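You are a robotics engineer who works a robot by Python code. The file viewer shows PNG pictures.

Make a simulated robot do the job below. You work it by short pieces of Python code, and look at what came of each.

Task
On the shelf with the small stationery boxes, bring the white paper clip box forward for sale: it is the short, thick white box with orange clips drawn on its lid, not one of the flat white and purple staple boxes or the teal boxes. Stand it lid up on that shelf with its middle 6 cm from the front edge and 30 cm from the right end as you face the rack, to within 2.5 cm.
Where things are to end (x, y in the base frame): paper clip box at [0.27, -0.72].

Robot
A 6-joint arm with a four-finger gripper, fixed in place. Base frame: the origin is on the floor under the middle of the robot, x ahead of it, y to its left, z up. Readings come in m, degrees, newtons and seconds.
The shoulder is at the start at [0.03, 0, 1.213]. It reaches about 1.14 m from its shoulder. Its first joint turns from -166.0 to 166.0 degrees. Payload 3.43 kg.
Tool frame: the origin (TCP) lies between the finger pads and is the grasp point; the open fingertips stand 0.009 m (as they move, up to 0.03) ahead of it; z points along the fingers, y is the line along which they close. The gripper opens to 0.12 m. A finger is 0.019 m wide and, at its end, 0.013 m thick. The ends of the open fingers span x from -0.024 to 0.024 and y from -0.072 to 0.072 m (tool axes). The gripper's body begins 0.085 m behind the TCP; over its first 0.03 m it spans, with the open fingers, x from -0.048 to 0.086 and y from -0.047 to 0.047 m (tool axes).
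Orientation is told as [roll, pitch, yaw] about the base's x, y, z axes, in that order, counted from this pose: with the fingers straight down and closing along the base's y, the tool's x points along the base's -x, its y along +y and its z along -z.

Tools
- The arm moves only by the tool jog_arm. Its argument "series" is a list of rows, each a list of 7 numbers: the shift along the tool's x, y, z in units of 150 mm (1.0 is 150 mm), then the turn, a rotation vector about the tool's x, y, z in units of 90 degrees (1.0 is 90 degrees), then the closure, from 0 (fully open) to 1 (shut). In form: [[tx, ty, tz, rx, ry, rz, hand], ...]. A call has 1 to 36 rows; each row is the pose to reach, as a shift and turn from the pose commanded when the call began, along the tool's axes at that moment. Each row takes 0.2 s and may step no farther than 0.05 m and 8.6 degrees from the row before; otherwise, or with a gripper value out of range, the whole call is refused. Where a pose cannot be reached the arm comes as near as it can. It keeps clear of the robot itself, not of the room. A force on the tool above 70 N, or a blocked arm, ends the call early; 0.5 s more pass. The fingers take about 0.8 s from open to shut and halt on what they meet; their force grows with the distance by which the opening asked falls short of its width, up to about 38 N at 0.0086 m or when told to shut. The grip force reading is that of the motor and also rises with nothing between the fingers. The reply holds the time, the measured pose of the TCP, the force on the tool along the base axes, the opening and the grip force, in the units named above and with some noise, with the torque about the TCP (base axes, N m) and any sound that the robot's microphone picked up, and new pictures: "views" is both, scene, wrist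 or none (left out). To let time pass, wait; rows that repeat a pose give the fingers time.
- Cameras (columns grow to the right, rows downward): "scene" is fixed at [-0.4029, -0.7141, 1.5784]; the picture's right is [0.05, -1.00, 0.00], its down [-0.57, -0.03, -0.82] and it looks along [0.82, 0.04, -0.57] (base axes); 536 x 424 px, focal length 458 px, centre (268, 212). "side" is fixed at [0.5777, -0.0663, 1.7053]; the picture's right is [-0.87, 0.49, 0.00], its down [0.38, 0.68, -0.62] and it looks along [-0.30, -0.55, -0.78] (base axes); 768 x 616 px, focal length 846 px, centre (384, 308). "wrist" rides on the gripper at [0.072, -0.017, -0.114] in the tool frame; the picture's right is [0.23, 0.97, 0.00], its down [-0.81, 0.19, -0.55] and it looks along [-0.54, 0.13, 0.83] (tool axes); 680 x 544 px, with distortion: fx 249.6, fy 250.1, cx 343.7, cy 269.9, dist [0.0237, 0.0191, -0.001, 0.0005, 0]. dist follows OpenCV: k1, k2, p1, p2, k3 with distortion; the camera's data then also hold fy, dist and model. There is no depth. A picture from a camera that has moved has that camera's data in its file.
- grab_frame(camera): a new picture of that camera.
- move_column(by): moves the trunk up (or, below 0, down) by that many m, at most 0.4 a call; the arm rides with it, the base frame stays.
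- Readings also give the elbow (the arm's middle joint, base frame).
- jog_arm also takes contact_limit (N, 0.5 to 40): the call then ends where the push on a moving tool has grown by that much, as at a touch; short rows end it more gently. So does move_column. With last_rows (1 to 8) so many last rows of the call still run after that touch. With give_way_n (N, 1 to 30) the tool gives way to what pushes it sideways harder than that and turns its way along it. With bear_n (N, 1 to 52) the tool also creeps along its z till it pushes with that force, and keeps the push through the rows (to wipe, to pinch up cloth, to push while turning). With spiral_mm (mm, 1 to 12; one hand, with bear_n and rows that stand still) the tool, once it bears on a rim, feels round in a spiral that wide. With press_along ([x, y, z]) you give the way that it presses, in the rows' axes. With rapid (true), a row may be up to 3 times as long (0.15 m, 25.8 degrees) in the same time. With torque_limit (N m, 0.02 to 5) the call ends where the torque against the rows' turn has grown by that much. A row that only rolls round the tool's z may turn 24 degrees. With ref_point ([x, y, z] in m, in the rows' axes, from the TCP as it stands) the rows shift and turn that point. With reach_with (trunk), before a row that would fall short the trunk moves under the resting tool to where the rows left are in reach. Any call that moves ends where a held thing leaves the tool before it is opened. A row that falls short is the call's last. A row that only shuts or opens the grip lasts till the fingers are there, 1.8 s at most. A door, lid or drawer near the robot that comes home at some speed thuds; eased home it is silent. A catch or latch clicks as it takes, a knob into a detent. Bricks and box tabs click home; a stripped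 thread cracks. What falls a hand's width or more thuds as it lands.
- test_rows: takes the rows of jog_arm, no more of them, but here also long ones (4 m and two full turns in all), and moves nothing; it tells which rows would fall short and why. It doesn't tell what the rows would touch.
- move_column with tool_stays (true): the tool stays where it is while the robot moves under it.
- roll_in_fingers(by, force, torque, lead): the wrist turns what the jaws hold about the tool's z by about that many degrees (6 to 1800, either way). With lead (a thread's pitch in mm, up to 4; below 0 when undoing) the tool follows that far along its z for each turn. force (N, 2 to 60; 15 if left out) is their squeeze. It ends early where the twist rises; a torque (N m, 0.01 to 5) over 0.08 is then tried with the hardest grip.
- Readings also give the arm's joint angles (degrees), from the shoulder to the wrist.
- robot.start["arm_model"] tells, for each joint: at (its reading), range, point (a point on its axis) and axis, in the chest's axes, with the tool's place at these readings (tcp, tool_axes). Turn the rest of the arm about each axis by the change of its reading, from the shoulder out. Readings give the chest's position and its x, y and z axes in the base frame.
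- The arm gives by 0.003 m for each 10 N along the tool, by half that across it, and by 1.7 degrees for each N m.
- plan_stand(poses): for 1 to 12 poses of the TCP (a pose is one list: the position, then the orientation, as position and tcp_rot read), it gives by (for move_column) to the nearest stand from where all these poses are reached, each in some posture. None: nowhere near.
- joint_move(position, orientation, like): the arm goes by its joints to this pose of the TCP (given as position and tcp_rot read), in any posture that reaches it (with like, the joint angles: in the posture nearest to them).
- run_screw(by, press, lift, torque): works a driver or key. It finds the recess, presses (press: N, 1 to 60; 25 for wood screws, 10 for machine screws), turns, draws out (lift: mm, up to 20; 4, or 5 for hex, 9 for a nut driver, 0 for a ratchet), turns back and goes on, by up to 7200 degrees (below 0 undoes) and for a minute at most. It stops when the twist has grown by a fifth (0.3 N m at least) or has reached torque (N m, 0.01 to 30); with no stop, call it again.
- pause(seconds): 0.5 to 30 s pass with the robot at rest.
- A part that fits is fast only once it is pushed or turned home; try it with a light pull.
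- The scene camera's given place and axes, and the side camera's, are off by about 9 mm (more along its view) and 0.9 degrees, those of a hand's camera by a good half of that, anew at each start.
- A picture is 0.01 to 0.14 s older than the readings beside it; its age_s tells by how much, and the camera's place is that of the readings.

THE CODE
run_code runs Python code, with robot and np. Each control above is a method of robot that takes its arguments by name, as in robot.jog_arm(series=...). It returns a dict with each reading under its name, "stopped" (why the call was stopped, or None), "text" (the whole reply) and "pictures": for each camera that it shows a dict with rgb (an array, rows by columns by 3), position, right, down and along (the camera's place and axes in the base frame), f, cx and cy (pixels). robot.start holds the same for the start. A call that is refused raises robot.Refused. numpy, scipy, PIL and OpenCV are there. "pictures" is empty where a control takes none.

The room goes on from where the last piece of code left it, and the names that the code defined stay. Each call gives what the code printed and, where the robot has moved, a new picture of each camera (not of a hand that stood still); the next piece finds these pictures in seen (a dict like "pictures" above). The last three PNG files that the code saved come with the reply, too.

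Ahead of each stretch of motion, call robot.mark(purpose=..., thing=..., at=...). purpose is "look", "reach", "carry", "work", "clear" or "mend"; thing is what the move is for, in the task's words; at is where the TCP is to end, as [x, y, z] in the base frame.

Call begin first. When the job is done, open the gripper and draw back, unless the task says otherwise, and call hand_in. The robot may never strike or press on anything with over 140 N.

Request:
begin()

```text
The code runs in /workdir/runs/start0.
t: 0.0
position: [0.3986, -0.2327, 1.14]
tcp_rot: [0.0, 0.2, 0.0]
contact_force: [-0.2, -0.4, -0.4]
wrist_torque: [0.0, 0.03, 0.0]
grip_width: 0.1194
finger_force: 0.1
joint angles: [32.3, 4.9, 0.0, 129.2, 0.0, 90.0, -32.3]
elbow: [0.058, -0.0191, 1.6247]
trunk travel left (down, up): [-0.2, 0.34]
chest position: [0.0019, 0.0004, 1.2125]
chest axes: [[1.0, 0.0002, -0.0017], [-0.0002, 1.0, 0.0003], [0.0017, -0.0003, 1.0]]
at 0 s; pictures: scene, wrist, side
```

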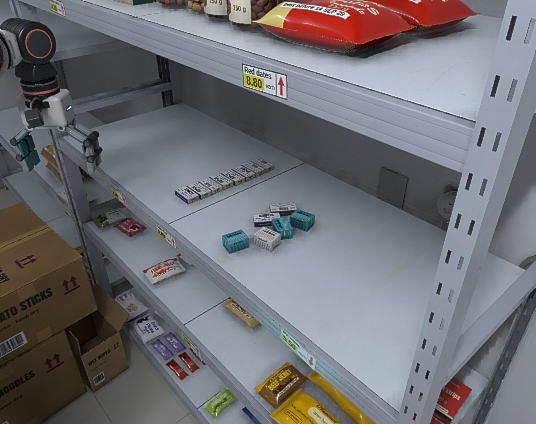

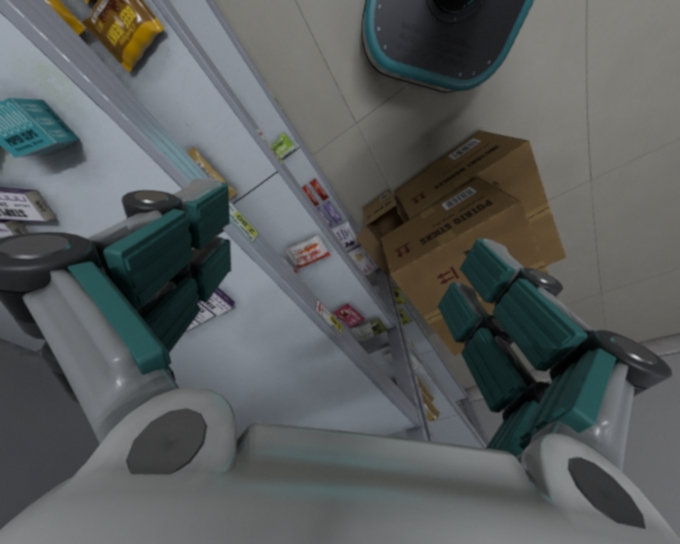

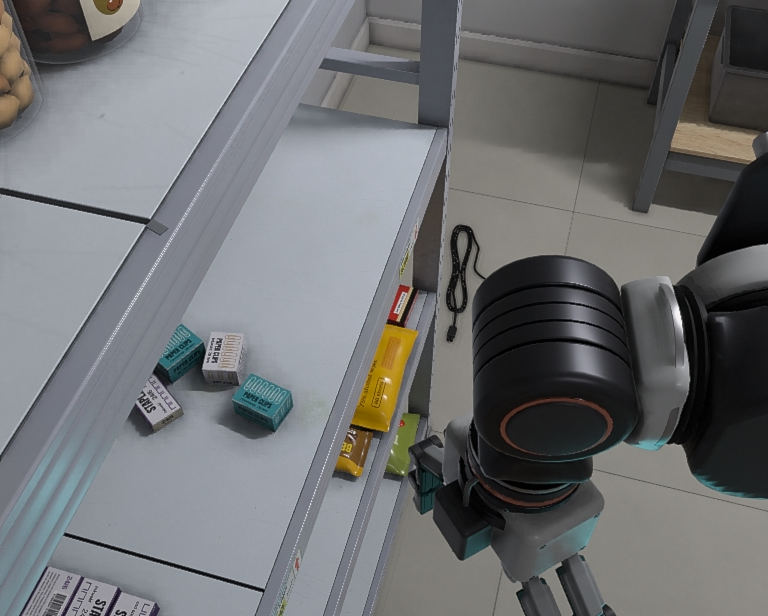

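```python
from PIL import Image
import json
st=robot.start
print(st.keys())
for k,v in st.items():
    if k not in('pictures','text'): print(k,v)
P=st['pictures']
for k,v in P.items():
    print(k,{a:b for a,b in v.items() if a!='rgb'})
def crop(im,box,s,name):
    i=Image.fromarray(im).crop(box); i=i.resize((i.width*s,i.height*s),Image.BICUBIC); i.save(name)
crop(P['scene']['rgb'],(200,180,340,280),7,'a.png')
crop(P['side']['rgb'],(120,300,320,460),5,'b.png')
crop(P['scene']['rgb'],(0,0,536,424),2,'c.png')
```

```text
dict_keys(['stopped', 'text', 't', 'position', 'tcp_rot', 'contact_force', 'wrist_torque', 'grip_width', 'finger_force', 'joint angles', 'elbow', 'trunk travel left (down, up)', 'chest position', 'chest axes', 'pictures', 'arm_model'])
stopped None
t 0.0
position [0.3986, -0.2327, 1.14]
tcp_rot [0.0, 0.2, 0.0]
contact_force [-0.2, -0.4, -0.4]
wrist_torque [0.0, 0.03, 0.0]
grip_width 0.1194
finger_force 0.1
joint angles [32.3, 4.9, 0.0, 129.2, 0.0, 90.0, -32.3]
elbow [0.058, -0.0191, 1.6247]
trunk travel left (down, up) [-0.2, 0.34]
chest position [0.0019, 0.0004, 1.2125]
chest axes [[1.0, 0.0002, -0.0017], [-0.0002, 1.0, 0.0003], [0.0017, -0.0003, 1.0]]
arm_model {'at': [32.31, 4.88, 0.0, 129.2, 0.02, 89.97, -32.31], 'range': [[-164.0, 164.0], [-52.0, 84.0], [0.0, 0.0], [28.0, 167.0], [-164.0, 164.0], [-115.0, 115.0], [-172.0, 172.0]], 'point': [[0.0282, 0.0003, -0.1742], [0.0279, 0.0003, 0.0008], [0.0367, -0.0053, 0.1251], [0.0572, -0.0185, 0.4153], [0.3091, -0.1776, 0.1731], [0.3936, -0.231, 0.1732], [0.3937, -0.231, 0.1082]], 'axis': [[0.0017, -0.0003, -1.0], [0.0, 0.0, 0.0], [0.0, 0.0, 0.0], [0.0, 0.0, 0.0], [0.8452, -0.5345, 0.0016], [0.5345, 0.8452, 0.001], [0.0024, -0.0004, -1.0]], 'slides': [False, False, False, False, False, False, False], 'tcp':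 [0.3942, -0.2311, -0.0698], 'tool_axes': [[-1.0, -0.0001, -0.0024], [-0.0001, 1.0, -0.0004], [0.0024, -0.0004, -1.0]]}
scene {'position': array([-0.4029, -0.7141,  1.5784]), 'right': array([ 0.0518, -0.9987,  0.    ]), 'down': array([-0.5717, -0.0296, -0.8199]), 'along': array([ 0.8188,  0.0424, -0.5725]), 'f': 457.6, 'cx': 268.0, 'cy': 212.0, 'age_s': 0.025}
wrist {'position': array([ 0.3268, -0.2487,  1.256 ]), 'right': array([-2.307e-01,  9.731e-01, -1.000e-04]), 'down': array([0.8115, 0.1925, 0.5517]), 'along': array([ 0.5369,  0.1272, -0.834 ]), 'f': 249.6, 'cx': 343.7, 'cy': 269.9, 'fy': 250.1, 'dist': array([ 0.0237,  0.0191, -0.001 ,  0.0005,  0.    ]), 'model': 'radial', 'age_s': 0.033}
side {'position': array([ 0.5777, -0.0663,  1.7053]), 'right': array([-0.8738,  0.4863,  0.    ]), 'down': array([ 0.3801,  0.683 , -0.6237]), 'along': array([-0.3033, -0.545 , -0.7817]), 'f': 846.2, 'cx': 384.0, 'cy': 308.0, 'age_s': 0.031}
at 0 s; pictures: a.png, b.png, c.png
```

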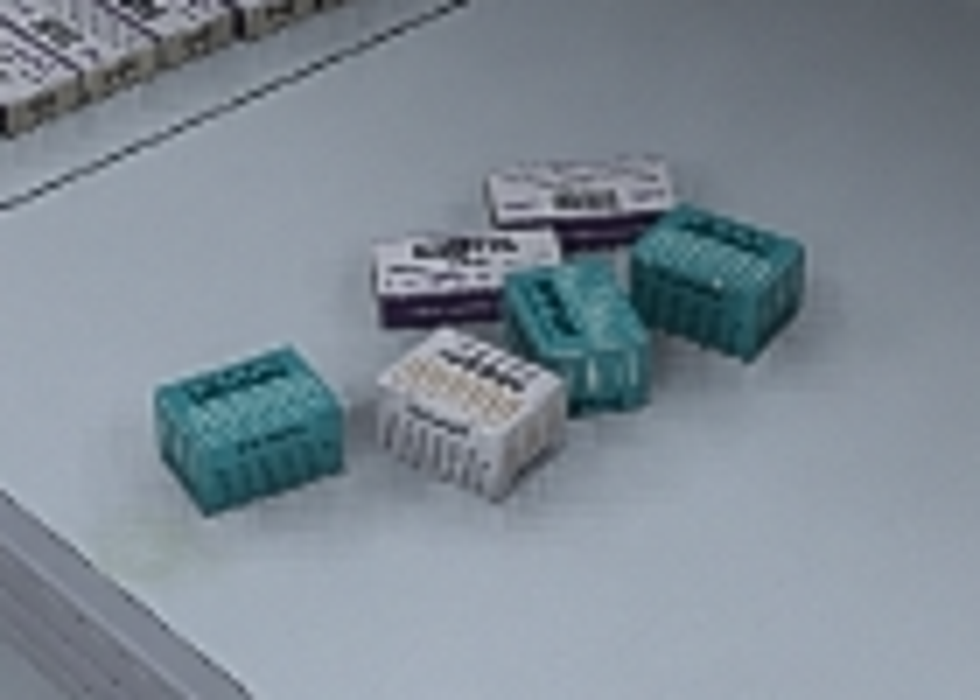

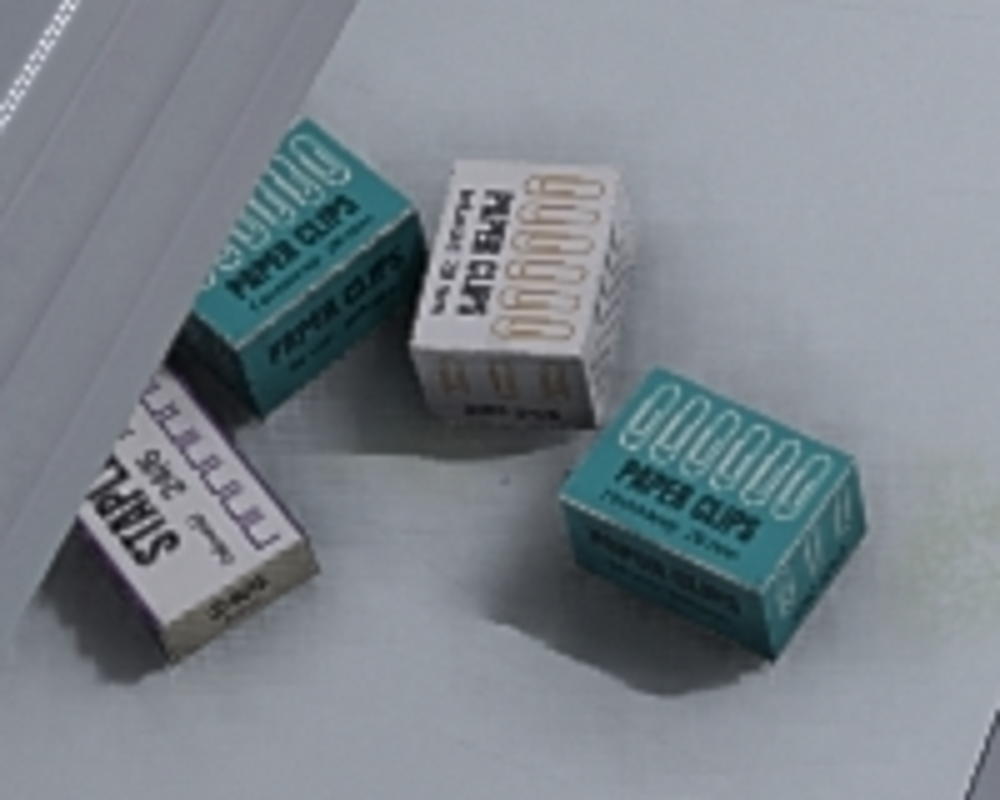

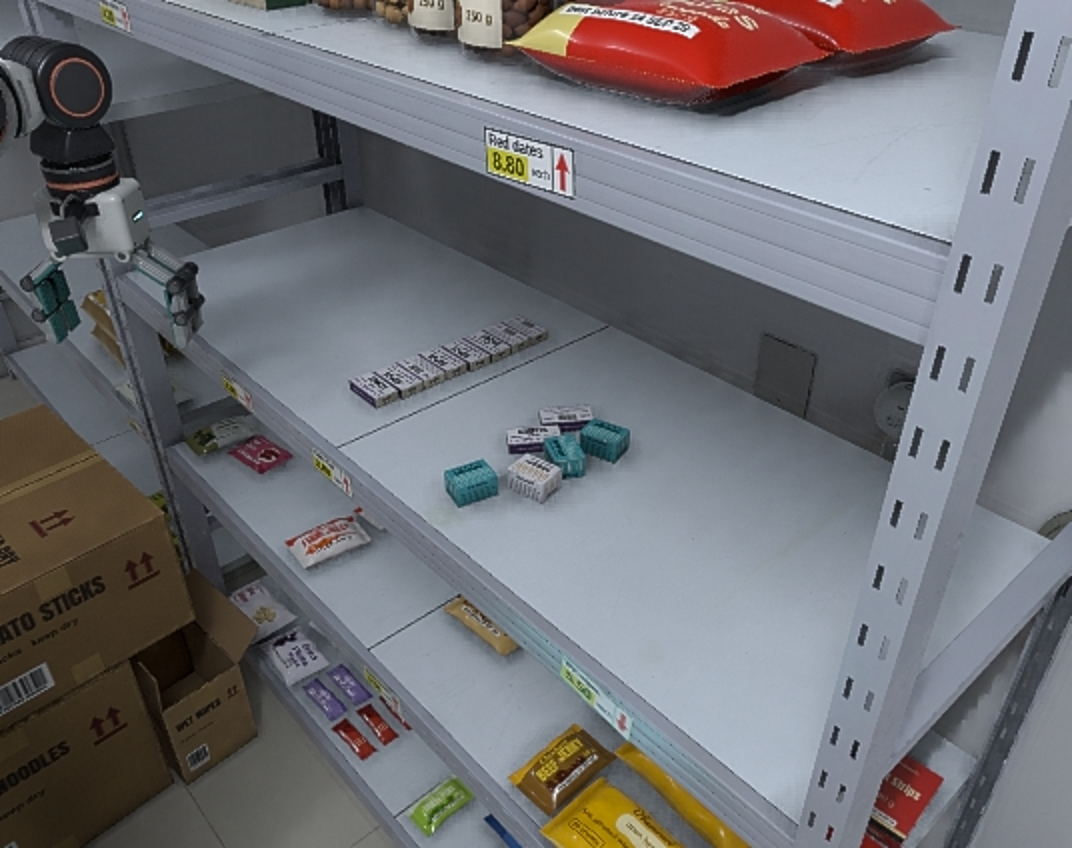

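```python
import cv2
def ray(c,u,v):
    if 'dist' in c and c.get('dist') is not None:
        K=np.array([[c['f'],0,c['cx']],[0,c.get('fy',c['f']),c['cy']],[0,0,1.]])
        x,y=cv2.undistortPoints(np.array([[[u,v]]],float),K,np.array(c['dist']))[0,0]
    else:
        x=(u-c['cx'])/c['f'];y=(v-c['cy'])/c['f']
    d=np.array(c['along'])+x*np.array(c['right'])+y*np.array(c['down'])
    return np.array(c['position']),d/np.linalg.norm(d)
def tri(*rs):
    A=np.zeros((3,3));b=np.zeros(3)
    for o,d in rs:
        M=np.eye(3)-np.outer(d,d);A+=M;b+=M@o
    p=np.linalg.solve(A,b)
    return p,[np.linalg.norm(np.cross(p-o,d)) for o,d in rs]
def onz(c,u,v,z):
    o,d=ray(c,u,v);return o+d*(z-o[2])/d[2]
def proj(c,p):
    p=np.array(p,float).reshape(-1,3)-np.array(c['position'])
    q=np.stack([p@c['right'],p@c['down'],p@c['along']],1)
    K=np.array([[c['f'],0,c['cx']],[0,c.get('fy',c['f']),c['cy']],[0,0,1.]])
    D=np.array(c['dist']) if 'dist' in c else np.zeros(5)
    return cv2.projectPoints(q,np.zeros(3),np.zeros(3),K,D)[0].reshape(-1,2)
np.set_printoptions(precision=4,suppress=True)
S,D,W=P['scene'],P['side'],P['wrist']
a=lambda u,v:(200+u/7,180+v/7)
b=lambda u,v:(120+u/5,300+v/5)
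for n,pa,pb in [('wL',(378,375),(585,355)),('wF',(497,432),(617,166)),('wR',(567,380),(456,160)),('wB',(443,326),(413,348)),('wLb',(381,440),(595,428)),
 ('t1',(155,385),(762,590)),('t2',(203,448),(853,455)),('t3',(343,405),(658,366)),('t4',(290,345),(560,495)),('t1b',(160,452),(775,660)),('t2b',(207,515),(868,530))]:
    print(n,tri(ray(S,*a(*pa)),ray(D,*b(*pb))))
crop(W['rgb'],(0,0,340,340),3,'a.png')
crop(D['rgb'],(0,0,500,616),2,'b.png')
```

```text
wL (array([ 0.4608, -0.6312,  0.9058]), [np.float64(0.005752270506136339), np.float64(0.005752270506136218)])
wF (array([ 0.4325, -0.6749,  0.9067]), [np.float64(0.003861226334084111), np.float64(0.003861226334084011)])
wR (array([ 0.4648, -0.6972,  0.9043]), [np.float64(0.0041195473069608884), np.float64(0.004119547306960845)])
wB (array([ 0.4938, -0.6525,  0.9037]), [np.float64(0.004611466068094097), np.float64(0.004611466068093893)])
wLb (array([ 0.4625, -0.6316,  0.8761]), [np.float64(0.0057117411384775595), np.float64(0.005711741138477351)])
t1 (array([ 0.4516, -0.5551,  0.9055]), [np.float64(0.006238649787083774), np.float64(0.006238649787083726)])
t2 (array([ 0.4189, -0.5763,  0.9058]), [np.float64(0.005417586629219664), np.float64(0.005417586629219686)])
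t3 (array([ 0.4469, -0.6209,  0.9038]), [np.float64(0.005068469358365132), np.float64(0.005068469358364821)])
t4 (array([ 0.48  , -0.5996,  0.9036]), [np.float64(0.005002256707871119), np.float64(0.005002256707871068)])
t1b (array([ 0.452 , -0.555 ,  0.8758]), [np.float64(0.006359577850914353), np.float64(0.00635957785091439)])
t2b (array([ 0.419 , -0.5755,  0.8762]), [np.float64(0.0061957603500116636), np.float64(0.006195760350011628)])
at 0 s; pictures: a.png, b.png
```

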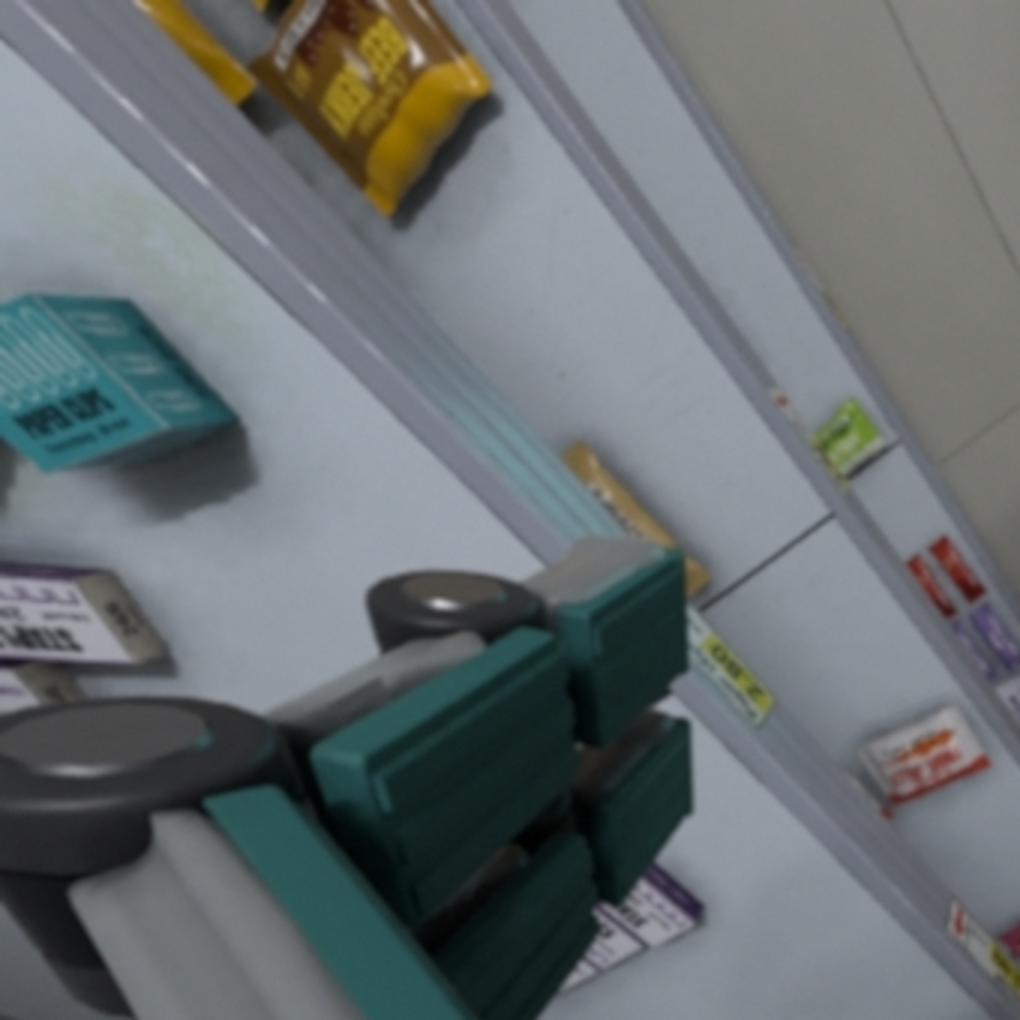

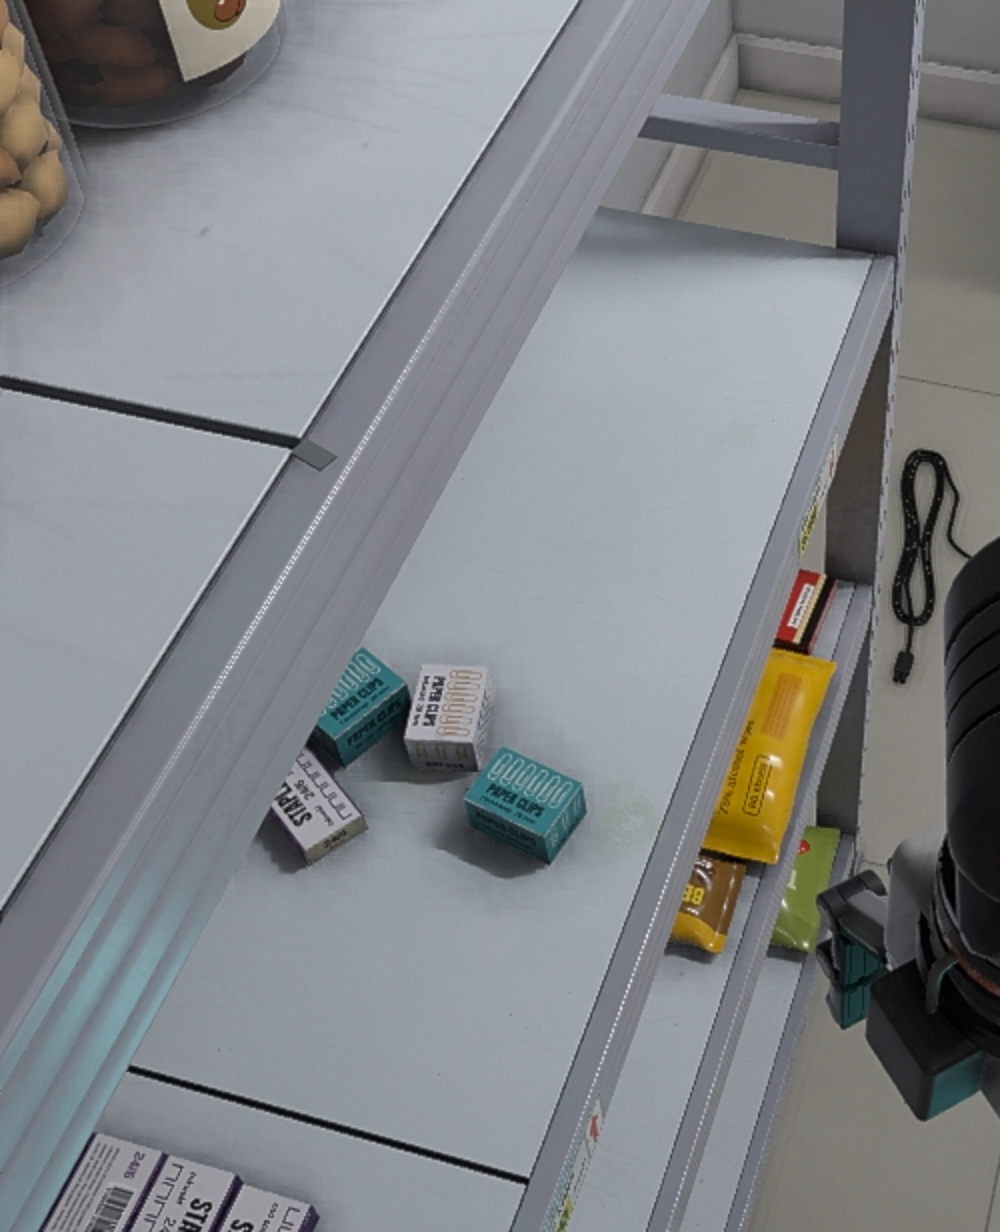

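```python
w=lambda u,v:(u/3,v/3)
print('teal1 t1',tri(ray(S,*a(155,385)),ray(D,*b(762,590)),ray(W,*w(165,428))))
print(' S-W',tri(ray(S,*a(155,385)),ray(W,*w(165,428))))
print(' D-W',tri(ray(D,*b(762,590)),ray(W,*w(165,428))))
print('t2',tri(ray(S,*a(203,448)),ray(D,*b(853,455)),ray(W,*w(37,294))))
print('t4',tri(ray(S,*a(290,345)),ray(D,*b(560,495)),ray(W,*w(48,471))))
print('t1b',tri(ray(S,*a(160,452)),ray(D,*b(775,660)),ray(W,*w(240,420))))
print('teal2 side',[onz(D,*b(*p),0.905) for p in [(303,118),(415,207),(237,352)]], onz(D,*b(262,420),0.875))
print('teal2 scene',[onz(S,*a(*p),0.905) for p in [(503,273),(610,258),(648,345),(540,357)]])
print('white scene',[onz(S,*a(*p),0.905) for p in [(378,375),(497,432),(567,380),(443,326)]])
print('white side',[onz(D,*b(*p),0.905) for p in [(585,355),(617,166),(456,160),(413,348)]])
print('teal3 scene',[onz(S,*a(*p),0.905) for p in [(630,245),(682,203),(805,240),(755,287)]])
print('staple scene',[onz(S,*a(*p),0.89) for p in [(372,238),(555,228),(378,297)]])
print('staple side',[onz(D,*b(*p),0.89) for p in [(163,632),(303,535),(165,368)]])
h=lambda u,v:(u/2,v/2)
print('front edge side',[onz(D,*h(*p),0.875) for p in [(872,260),(528,1182)]], [onz(D,*h(*p),0.875) for p in [(893,258),(556,1187)]], onz(D,*h(600,208),0.875))
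print('seam',tri(ray(D,*h(528,1182)),ray(S,*h(337,447))))
print('front edge scene',[onz(S,*h(*p),0.875) for p in [(337,447),(797,825),(610,326),(365,207),(1040,537)]])
crop(S['rgb'],(0,0,268,212),4,'a.png')
crop(S['rgb'],(268,0,536,212),4,'b.png')
crop(S['rgb'],(268,212,536,424),4,'c.png')
```

```text
teal1 t1 (array([ 0.4503, -0.5575,  0.9113]), [np.float64(0.003335869452435598), np.float64(0.010602298211614703), np.float64(0.008148949214993866)])
 S-W (array([ 0.4497, -0.5625,  0.9147]), [np.float64(0.002683160775139784), np.float64(0.0026831607751397037)])
 D-W (array([ 0.4488, -0.5427,  0.929 ]), [np.float64(0.007851553186881651), np.float64(0.00785155318688143)])
t2 (array([ 0.417 , -0.5784,  0.9113]), [np.float64(0.002811991008232358), np.float64(0.009525899676161548), np.float64(0.00737063321236587)])
t4 (array([ 0.4786, -0.6016,  0.9106]), [np.float64(0.0028927089696961874), np.float64(0.010081813776019794), np.float64(0.00930453308175671)])
t1b (array([ 0.4505, -0.5574,  0.8813]), [np.float64(0.0034049166978726364), np.float64(0.01047154646278457), np.float64(0.007618301886655685)])
teal2 side [array([ 0.4907, -0.7214,  0.905 ]), array([ 0.4771, -0.6837,  0.905 ]), array([ 0.5278, -0.6649,  0.905 ])] [ 0.5275 -0.6662  0.875 ]
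teal2 scene [array([ 0.53  , -0.6755,  0.905 ]), array([ 0.5413, -0.7137,  0.905 ]), array([ 0.4898, -0.7279,  0.905 ]), array([ 0.4809, -0.6905,  0.905 ])]
white scene [array([ 0.4679, -0.6353,  0.905 ]), array([ 0.4387, -0.6776,  0.905 ]), array([ 0.4684, -0.7003,  0.905 ]), array([ 0.4971, -0.6559,  0.905 ])]
white side [array([ 0.4586, -0.6255,  0.905 ]), array([ 0.4309, -0.6718,  0.905 ]), array([ 0.4635, -0.6919,  0.905 ]), array([ 0.4922, -0.6464,  0.905 ])]
teal3 scene [array([ 0.5498, -0.7209,  0.905 ]), array([ 0.5777, -0.7398,  0.905 ]), array([ 0.5562, -0.7846,  0.905 ]), array([ 0.5261, -0.7658,  0.905 ])]
staple scene [array([ 0.5705, -0.6248,  0.89  ]), array([ 0.5806, -0.6928,  0.89  ]), array([ 0.5335, -0.6299,  0.89  ])]
staple side [array([ 0.5672, -0.6127,  0.89  ]), array([ 0.5312, -0.6215,  0.89  ]), array([ 0.543, -0.68 ,  0.89 ])]
front edge side [array([ 0.02  , -0.9072,  0.875 ]), array([ 0.5339, -0.3896,  0.875 ])] [array([ 0.0049, -0.9014,  0.875 ]), array([ 0.5228, -0.3805,  0.875 ])] [ 0.1724 -1.0631  0.875 ]
seam (array([ 0.5375, -0.3992,  0.8698]), [np.float64(0.008182149943628527), np.float64(0.008182149943628638)])
front edge scene [array([ 0.5378, -0.4072,  0.875 ]), array([ 0.0373, -0.9069,  0.875 ]), array([ 0.8803, -0.7652,  0.875 ]), array([ 1.3545, -0.275 ,  0.875 ]), array([ 0.408 , -1.2478,  0.875 ])]
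at 0 s; pictures: a.png, b.png, c.png
```

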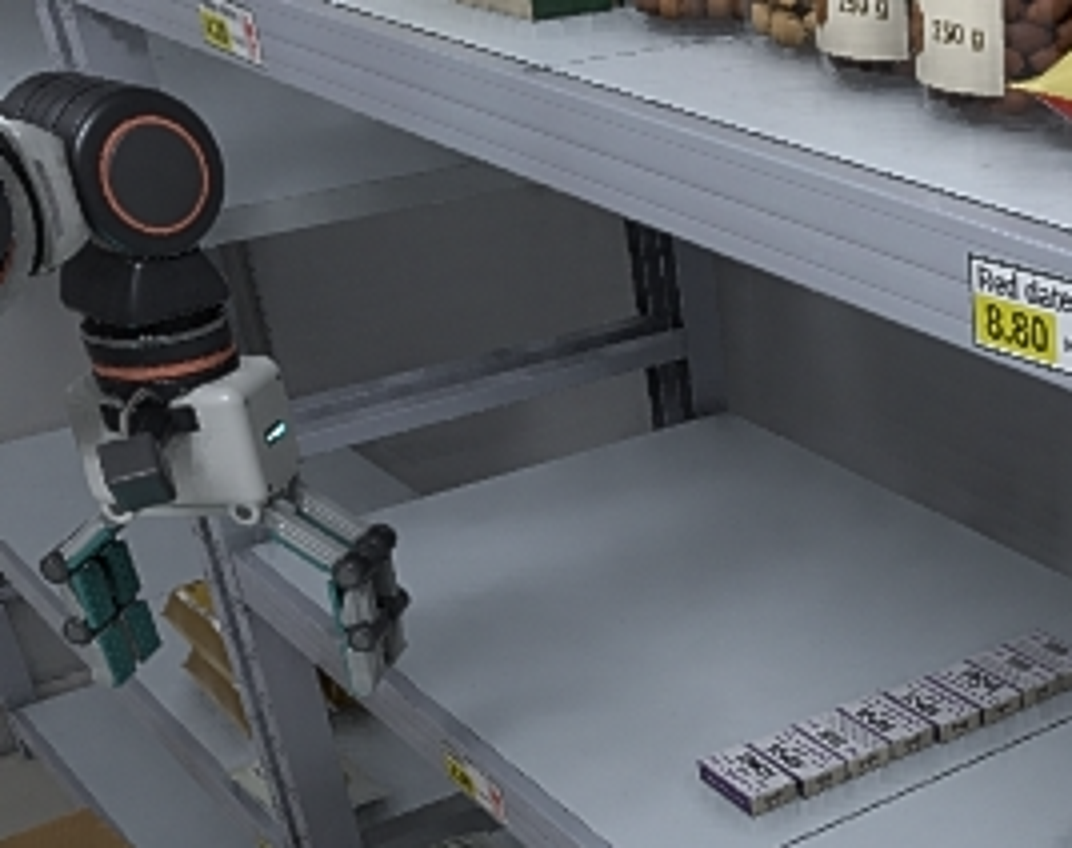

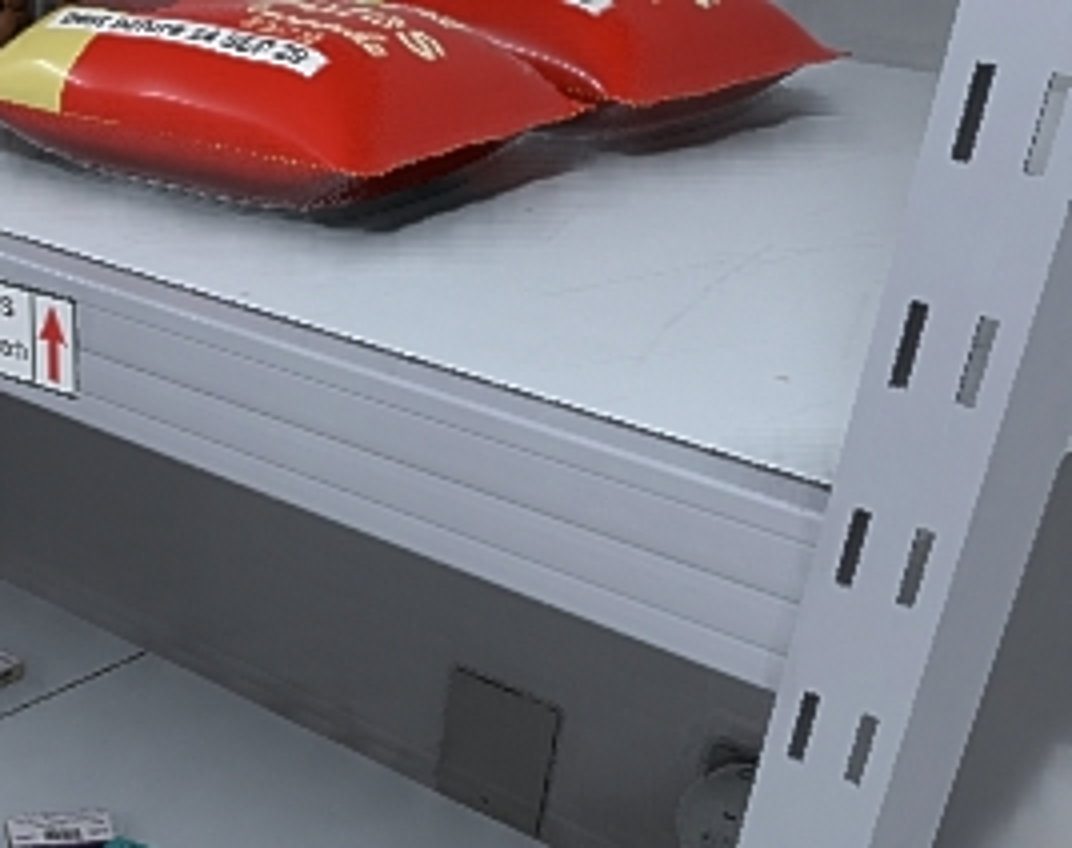

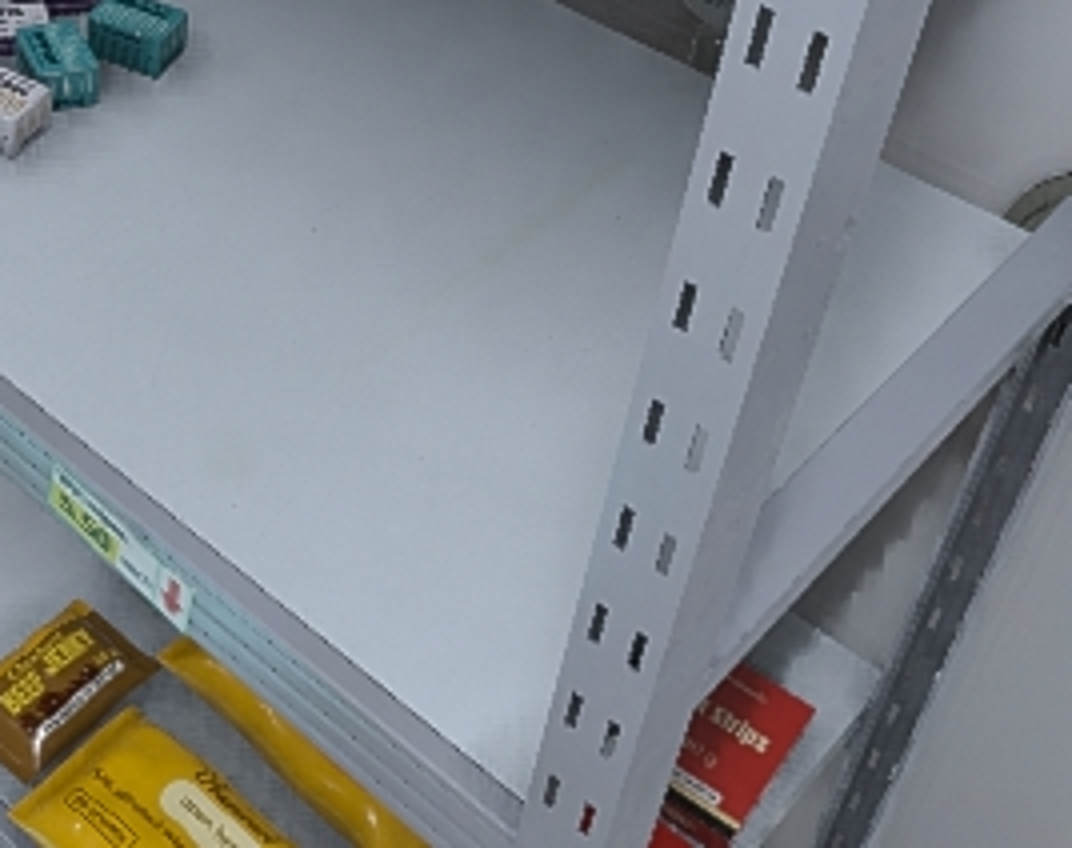

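```python
n=np.array([1,-1,0])/2**.5; uu=np.array([1,1,0])/2**.5
def onn(c,u,v,d0):
    o,d=ray(c,u,v);return o+d*(d0-o@n)/(d@n)
q=lambda u,v:(268+u/4,v/4)
for d0 in (0.645,0.655,0.665):
    print(d0,'scene panel edge',[onn(S,*q(*p),d0)[2].round(3) for p in [(0,232),(830,488)]],'beam bottom',[onn(S,*q(*p),d0)[2].round(3) for p in [(0,388),(775,690)]], onn(S,1070/4,388/4,d0)[2],onn(S,200/4,45/4,d0)[2])
    print('   side panel edge',[onn(D,*h(*p),d0)[2].round(3) for p in [(580,0),(0,915)]],'beam bottom',[onn(D,*h(*p),d0)[2].round(3) for p in [(712,0),(600,208),(130,1068)]])
print(json.dumps(st['arm_model']))
print(st['text'])
```

```text
0.645 scene panel edge [np.float64(1.393), np.float64(1.397)] beam bottom [np.float64(1.337), np.float64(1.341)] 1.3367900009477827 1.329470482120253
   side panel edge [np.float64(1.41), np.float64(1.408)] beam bottom [np.float64(1.331), np.float64(1.329), np.float64(1.328)]
0.655 scene panel edge [np.float64(1.388), np.float64(1.392)] beam bottom [np.float64(1.331), np.float64(1.335)] 1.3311043690855926 1.3236126053608113
   side panel edge [np.float64(1.394), np.float64(1.393)] beam bottom [np.float64(1.311), np.float64(1.309), np.float64(1.308)]
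0.665 scene panel edge [np.float64(1.384), np.float64(1.388)] beam bottom [np.float64(1.326), np.float64(1.329)] 1.3254187372234025 1.3177547286013696
   side panel edge [np.float64(1.378), np.float64(1.377)] beam bottom [np.float64(1.291), np.float64(1.289), np.float64(1.288)]
{"at": [32.31, 4.88, 0.0, 129.2, 0.02, 89.97, -32.31], "range": [[-164.0, 164.0], [-52.0, 84.0], [0.0, 0.0], [28.0, 167.0], [-164.0, 164.0], [-115.0, 115.0], [-172.0, 172.0]], "point": [[0.0282, 0.0003, -0.1742], [0.0279, 0.0003, 0.0008], [0.0367, -0.0053, 0.1251], [0.0572, -0.0185, 0.4153], [0.3091, -0.1776, 0.1731], [0.3936, -0.231, 0.1732], [0.3937, -0.231, 0.1082]], "axis": [[0.0017, -0.0003, -1.0], [0.0, 0.0, 0.0], [0.0, 0.0, 0.0], [0.0, 0.0, 0.0], [0.8452, -0.5345, 0.0016], [0.5345, 0.8452, 0.001], [0.0024, -0.0004, -1.0]], "slides": [false, false, false, false, false, false, false], "tcp": [0.3942, -0.2311, -0.0698], "tool_axes": [[-1.0, -0.0001, -0.0024], [-0.0001, 1.0, -0.0004], [0.0024, -0.0004, -1.0]]}
t: 0.0
position: [0.3986, -0.2327, 1.14]
tcp_rot: [0.0, 0.2, 0.0]
contact_force: [-0.2, -0.4, -0.4]
wrist_torque: [0.0, 0.03, 0.0]
grip_width: 0.1194
finger_force: 0.1
joint angles: [32.3, 4.9, 0.0, 129.2, 0.0, 90.0, -32.3]
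elbow: [0.058, -0.0191, 1.6247]
trunk travel left (down, up): [-0.2, 0.34]
chest position: [0.0019, 0.0004, 1.2125]
chest axes: [[1.0, 0.0002, -0.0017], [-0.0002, 1.0, 0.0003], [0.0017, -0.0003, 1.0]]
at 0 s; pictures: none, as the robot has not moved
```

```python
from scipy.spatial.transform import Rotation as Ro, Slerp
R0=np.diag([-1.,1,-1])
def Rof(rpy): return Ro.from_euler('xyz',rpy,degrees=True).as_matrix()@R0
def rows_from(p0,Rc,poses):
    out=[]
    for p,R,g in poses:
        t=Rc.T@(np.array(p)-p0)/0.15
        r=Ro.from_matrix(Rc.T@R).as_rotvec(degrees=True)/90
        out.append([*map(float,t),*map(float,r),float(g)])
    return out
def bez(ctrl,t):
    c=[np.array(x,float) for x in ctrl]
    while len(c)>1: c=[(1-t)*c[i]+t*c[i+1] for i in range(len(c)-1)]
    return c[0]
def path(ctrl,Ra,Rb,ga,gb,N,ease=True):
    ts=np.linspace(0,1,400); pts=np.array([bez(ctrl,t) for t in ts])
    sl=np.r_[0,np.cumsum(np.linalg.norm(np.diff(pts,axis=0),axis=1))]; sl/=sl[-1]
    rv=Ro.from_matrix(Rb@Ra.T).as_rotvec()
    out=[]
    for i in range(1,N+1):
        f=i/N
        if ease: f=0.35*f+0.65*(3*f*f-2*f**3)
        p=bez(ctrl,np.interp(f,sl,ts))
        out.append((p,Ro.from_rotvec(rv*f).as_matrix()@Ra,ga+(gb-ga)*f))
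    return out
pc=np.array(st['position']); Rc=Rof(st['tcp_rot'])
p1=np.array([0.372,-0.604,0.985]); R1=Rof([0,-15,-32])
poses=path([pc,[0.345,-0.42,1.04],[0.325,-0.56,0.99],p1],Rc,R1,0,0.40,14)
rows=rows_from(pc,Rc,poses)
pp=np.array([pc]+[x[0] for x in poses]); print(np.linalg.norm(np.diff(pp,axis=0),axis=1))
for p,R,g in poses:
    wr=p-0.243*R[:,2]; print(p,round(p@n,3),'wrist n,z',round(wr@n,3),round(wr[2],3))
more=[([0.456,-0.658,0.96],R1,0.4),([0.456,-0.658,0.91],R1,0.4),([0.456,-0.658,0.955],R1,0.4),([0.265,-0.715,0.95],Rof([0,-15,-45]),0.4),([0.265,-0.715,0.91],Rof([0,-15,-45]),0.4)]
print(robot.test_rows(series=rows+rows_from(pc,Rc,more))['text'])
```

```text
[0.0143 0.0214 0.0273 0.032  0.0355 0.0379 0.0391 0.0391 0.0379 0.0355
 0.032  0.0272 0.0213 0.0143]
[ 0.3951 -0.245   1.1335] 0.453 wrist n,z 0.451 1.376
[ 0.39   -0.2633  1.1239] 0.462 wrist n,z 0.458 1.367
[ 0.3837 -0.2869  1.1117] 0.474 wrist n,z 0.466 1.355
[ 0.3766 -0.3148  1.0978] 0.489 wrist n,z 0.476 1.34
[ 0.3691 -0.3461  1.0826] 0.506 wrist n,z 0.488 1.325
[ 0.3618 -0.3797  1.0668] 0.524 wrist n,z 0.501 1.308
[ 0.3552 -0.4149  1.051 ] 0.545 wrist n,z 0.515 1.292
[ 0.3499 -0.4504  1.0357] 0.566 wrist n,z 0.53 1.276
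[ 0.3465 -0.4854  1.0216] 0.588 wrist n,z 0.547 1.261
[ 0.3457 -0.5187  1.0091] 0.611 wrist n,z 0.564 1.247
[ 0.348  -0.5488  0.9988] 0.634 wrist n,z 0.582 1.236
[ 0.354  -0.5743  0.9912] 0.656 wrist n,z 0.601 1.227
[ 0.3629 -0.5931  0.9868] 0.676 wrist n,z 0.617 1.222
[ 0.372 -0.604  0.985] 0.69 wrist n,z 0.629 1.22
every row is in reach
at 0 s; pictures: scene, wrist, side
```

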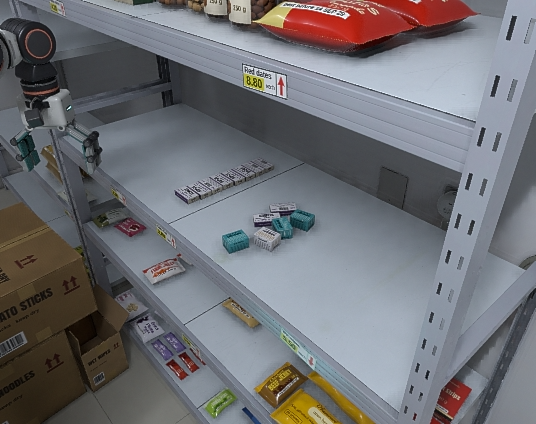

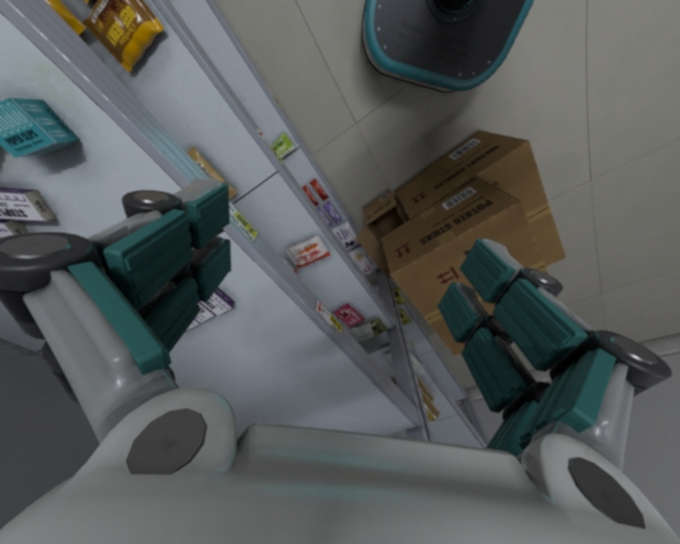

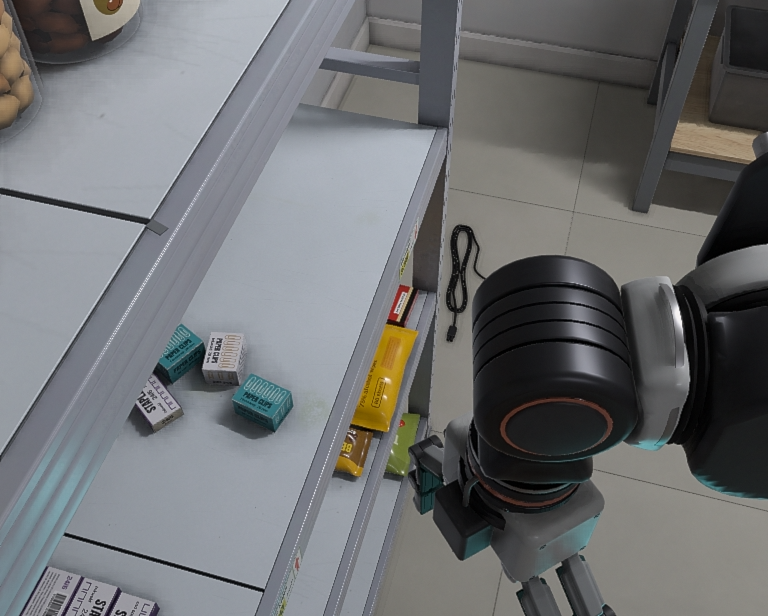

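```python
robot.mark(purpose="reach",thing="white paper clip box",at=[0.456,-0.658,0.912])
r1=robot.jog_arm(series=rows,views="both")
print(r1['text'])
pc,Rc=p1,R1
```

```text
t: 3.9
position: [0.3695, -0.5989, 0.9876]
tcp_rot: [-0.3, -15.1, -31.8]
contact_force: [-0.4, 0.2, 0.6]
wrist_torque: [-0.01, 0.0, 0.0]
grip_width: 0.0718
finger_force: 0.1
joint angles: [63.2, 42.9, 0.0, 139.7, 7.9, 76.9, -32.3]
elbow: [0.157, -0.2512, 1.5189]
joints allow a turn about the tool's z of: [200.0, -140.0]
trunk travel left (down, up): [-0.2, 0.34]
chest position: [0.0028, -0.0027, 1.2126]
chest axes: [[1.0, 0.0, -0.0017], [0.0, 1.0, 0.0022], [0.0017, -0.0022, 1.0]]
at 4 s; pictures: scene, wrist, side
```

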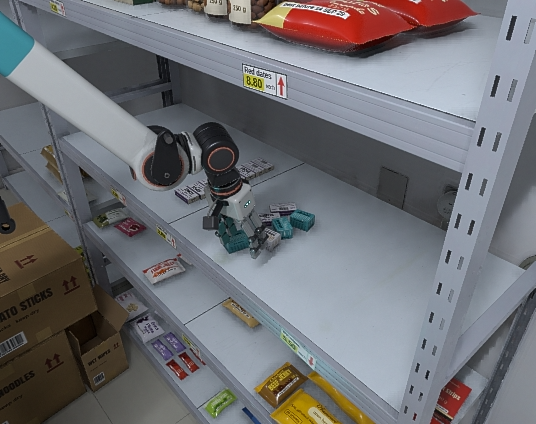

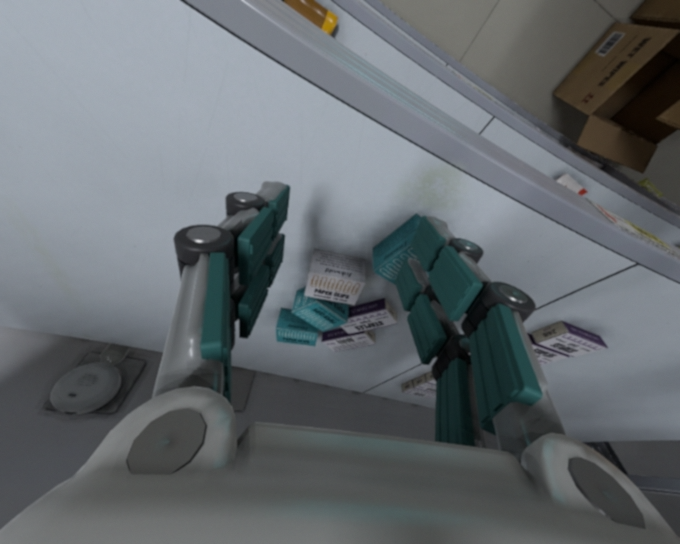

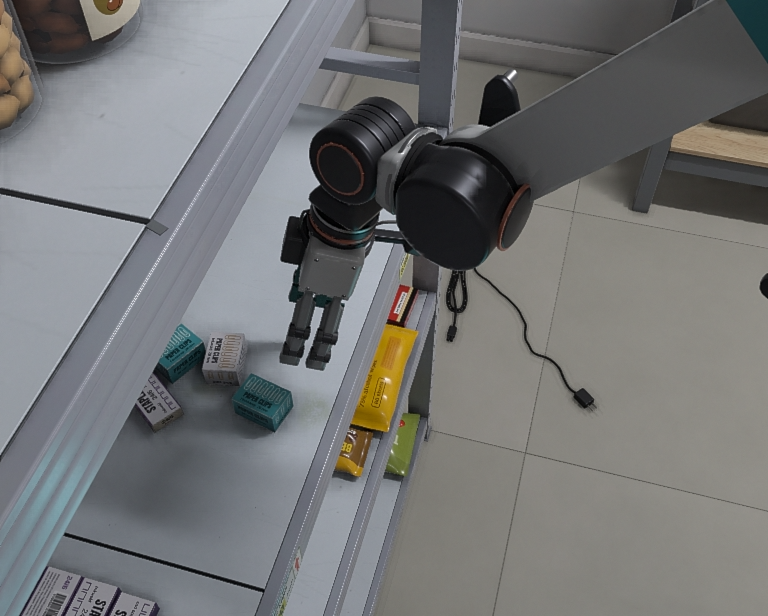

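```python
g=robot.grab_frame(camera="wrist"); print(g['text'])
W1=g['pictures']['wrist']; print({k:v for k,v in W1.items() if k!='rgb'})
print({k:v for k,v in r1['pictures']['wrist'].items() if k!='rgb'})
def avg(cam,N=6):
    fr=[robot.grab_frame(camera=cam)['pictures'][cam] for _ in range(N)]
    c=dict(fr[-1]); c['rgb']=np.mean([f['rgb'] for f in fr],0).astype(np.uint8)
    for k in('position','right','down','along'): c[k]=np.mean([f[k] for f in fr],0)
    return c
W1=avg('wrist');D1=avg('side');S1=avg('scene')
print({k:v for k,v in W1.items() if k!='rgb'})
def cropg(im,box,s,name,gam=0.7):
    x=(255*(im/255.)**gam).astype(np.uint8); crop(x,box,s,name)
cropg(W1['rgb'],(250,170,470,370),5,'a.png')
cropg(D1['rgb'],(120,270,360,450),5,'b.png')
cropg(S1['rgb'],(180,160,330,270),7,'c.png')
```

```text
taken
{'position': array([ 0.2772, -0.5619,  1.0813]), 'right': array([ 0.3238,  0.9441, -0.0621]), 'down': array([ 0.6456, -0.1725,  0.7439]), 'along': array([ 0.6916, -0.281 , -0.6654]), 'f': 249.6, 'cx': 343.7, 'cy': 269.9, 'fy': 250.1, 'dist': array([ 0.0237,  0.0191, -0.001 ,  0.0005,  0.    ]), 'model': 'radial', 'age_s': 0.035}
{'position': array([ 0.2772, -0.5619,  1.0813]), 'right': array([ 0.3238,  0.9441, -0.0621]), 'down': array([ 0.6456, -0.1725,  0.7439]), 'along': array([ 0.6916, -0.281 , -0.6654]), 'f': 249.6, 'cx': 343.7, 'cy': 269.9, 'fy': 250.1, 'dist': array([ 0.0237,  0.0191, -0.001 ,  0.0005,  0.    ]), 'model': 'radial', 'age_s': 0.035}
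{'position': array([ 0.2772, -0.5619,  1.0813]), 'right': array([ 0.3238,  0.9441, -0.0621]), 'down': array([ 0.6456, -0.1725,  0.7439]), 'along': array([ 0.6916, -0.281 , -0.6654]), 'f': 249.6, 'cx': 343.7, 'cy': 269.9, 'fy': 250.1, 'dist': array([ 0.0237,  0.0191, -0.001 ,  0.0005,  0.    ]), 'model': 'radial', 'age_s': 0.035}
at 4 s; pictures: a.png, b.png, c.png
```

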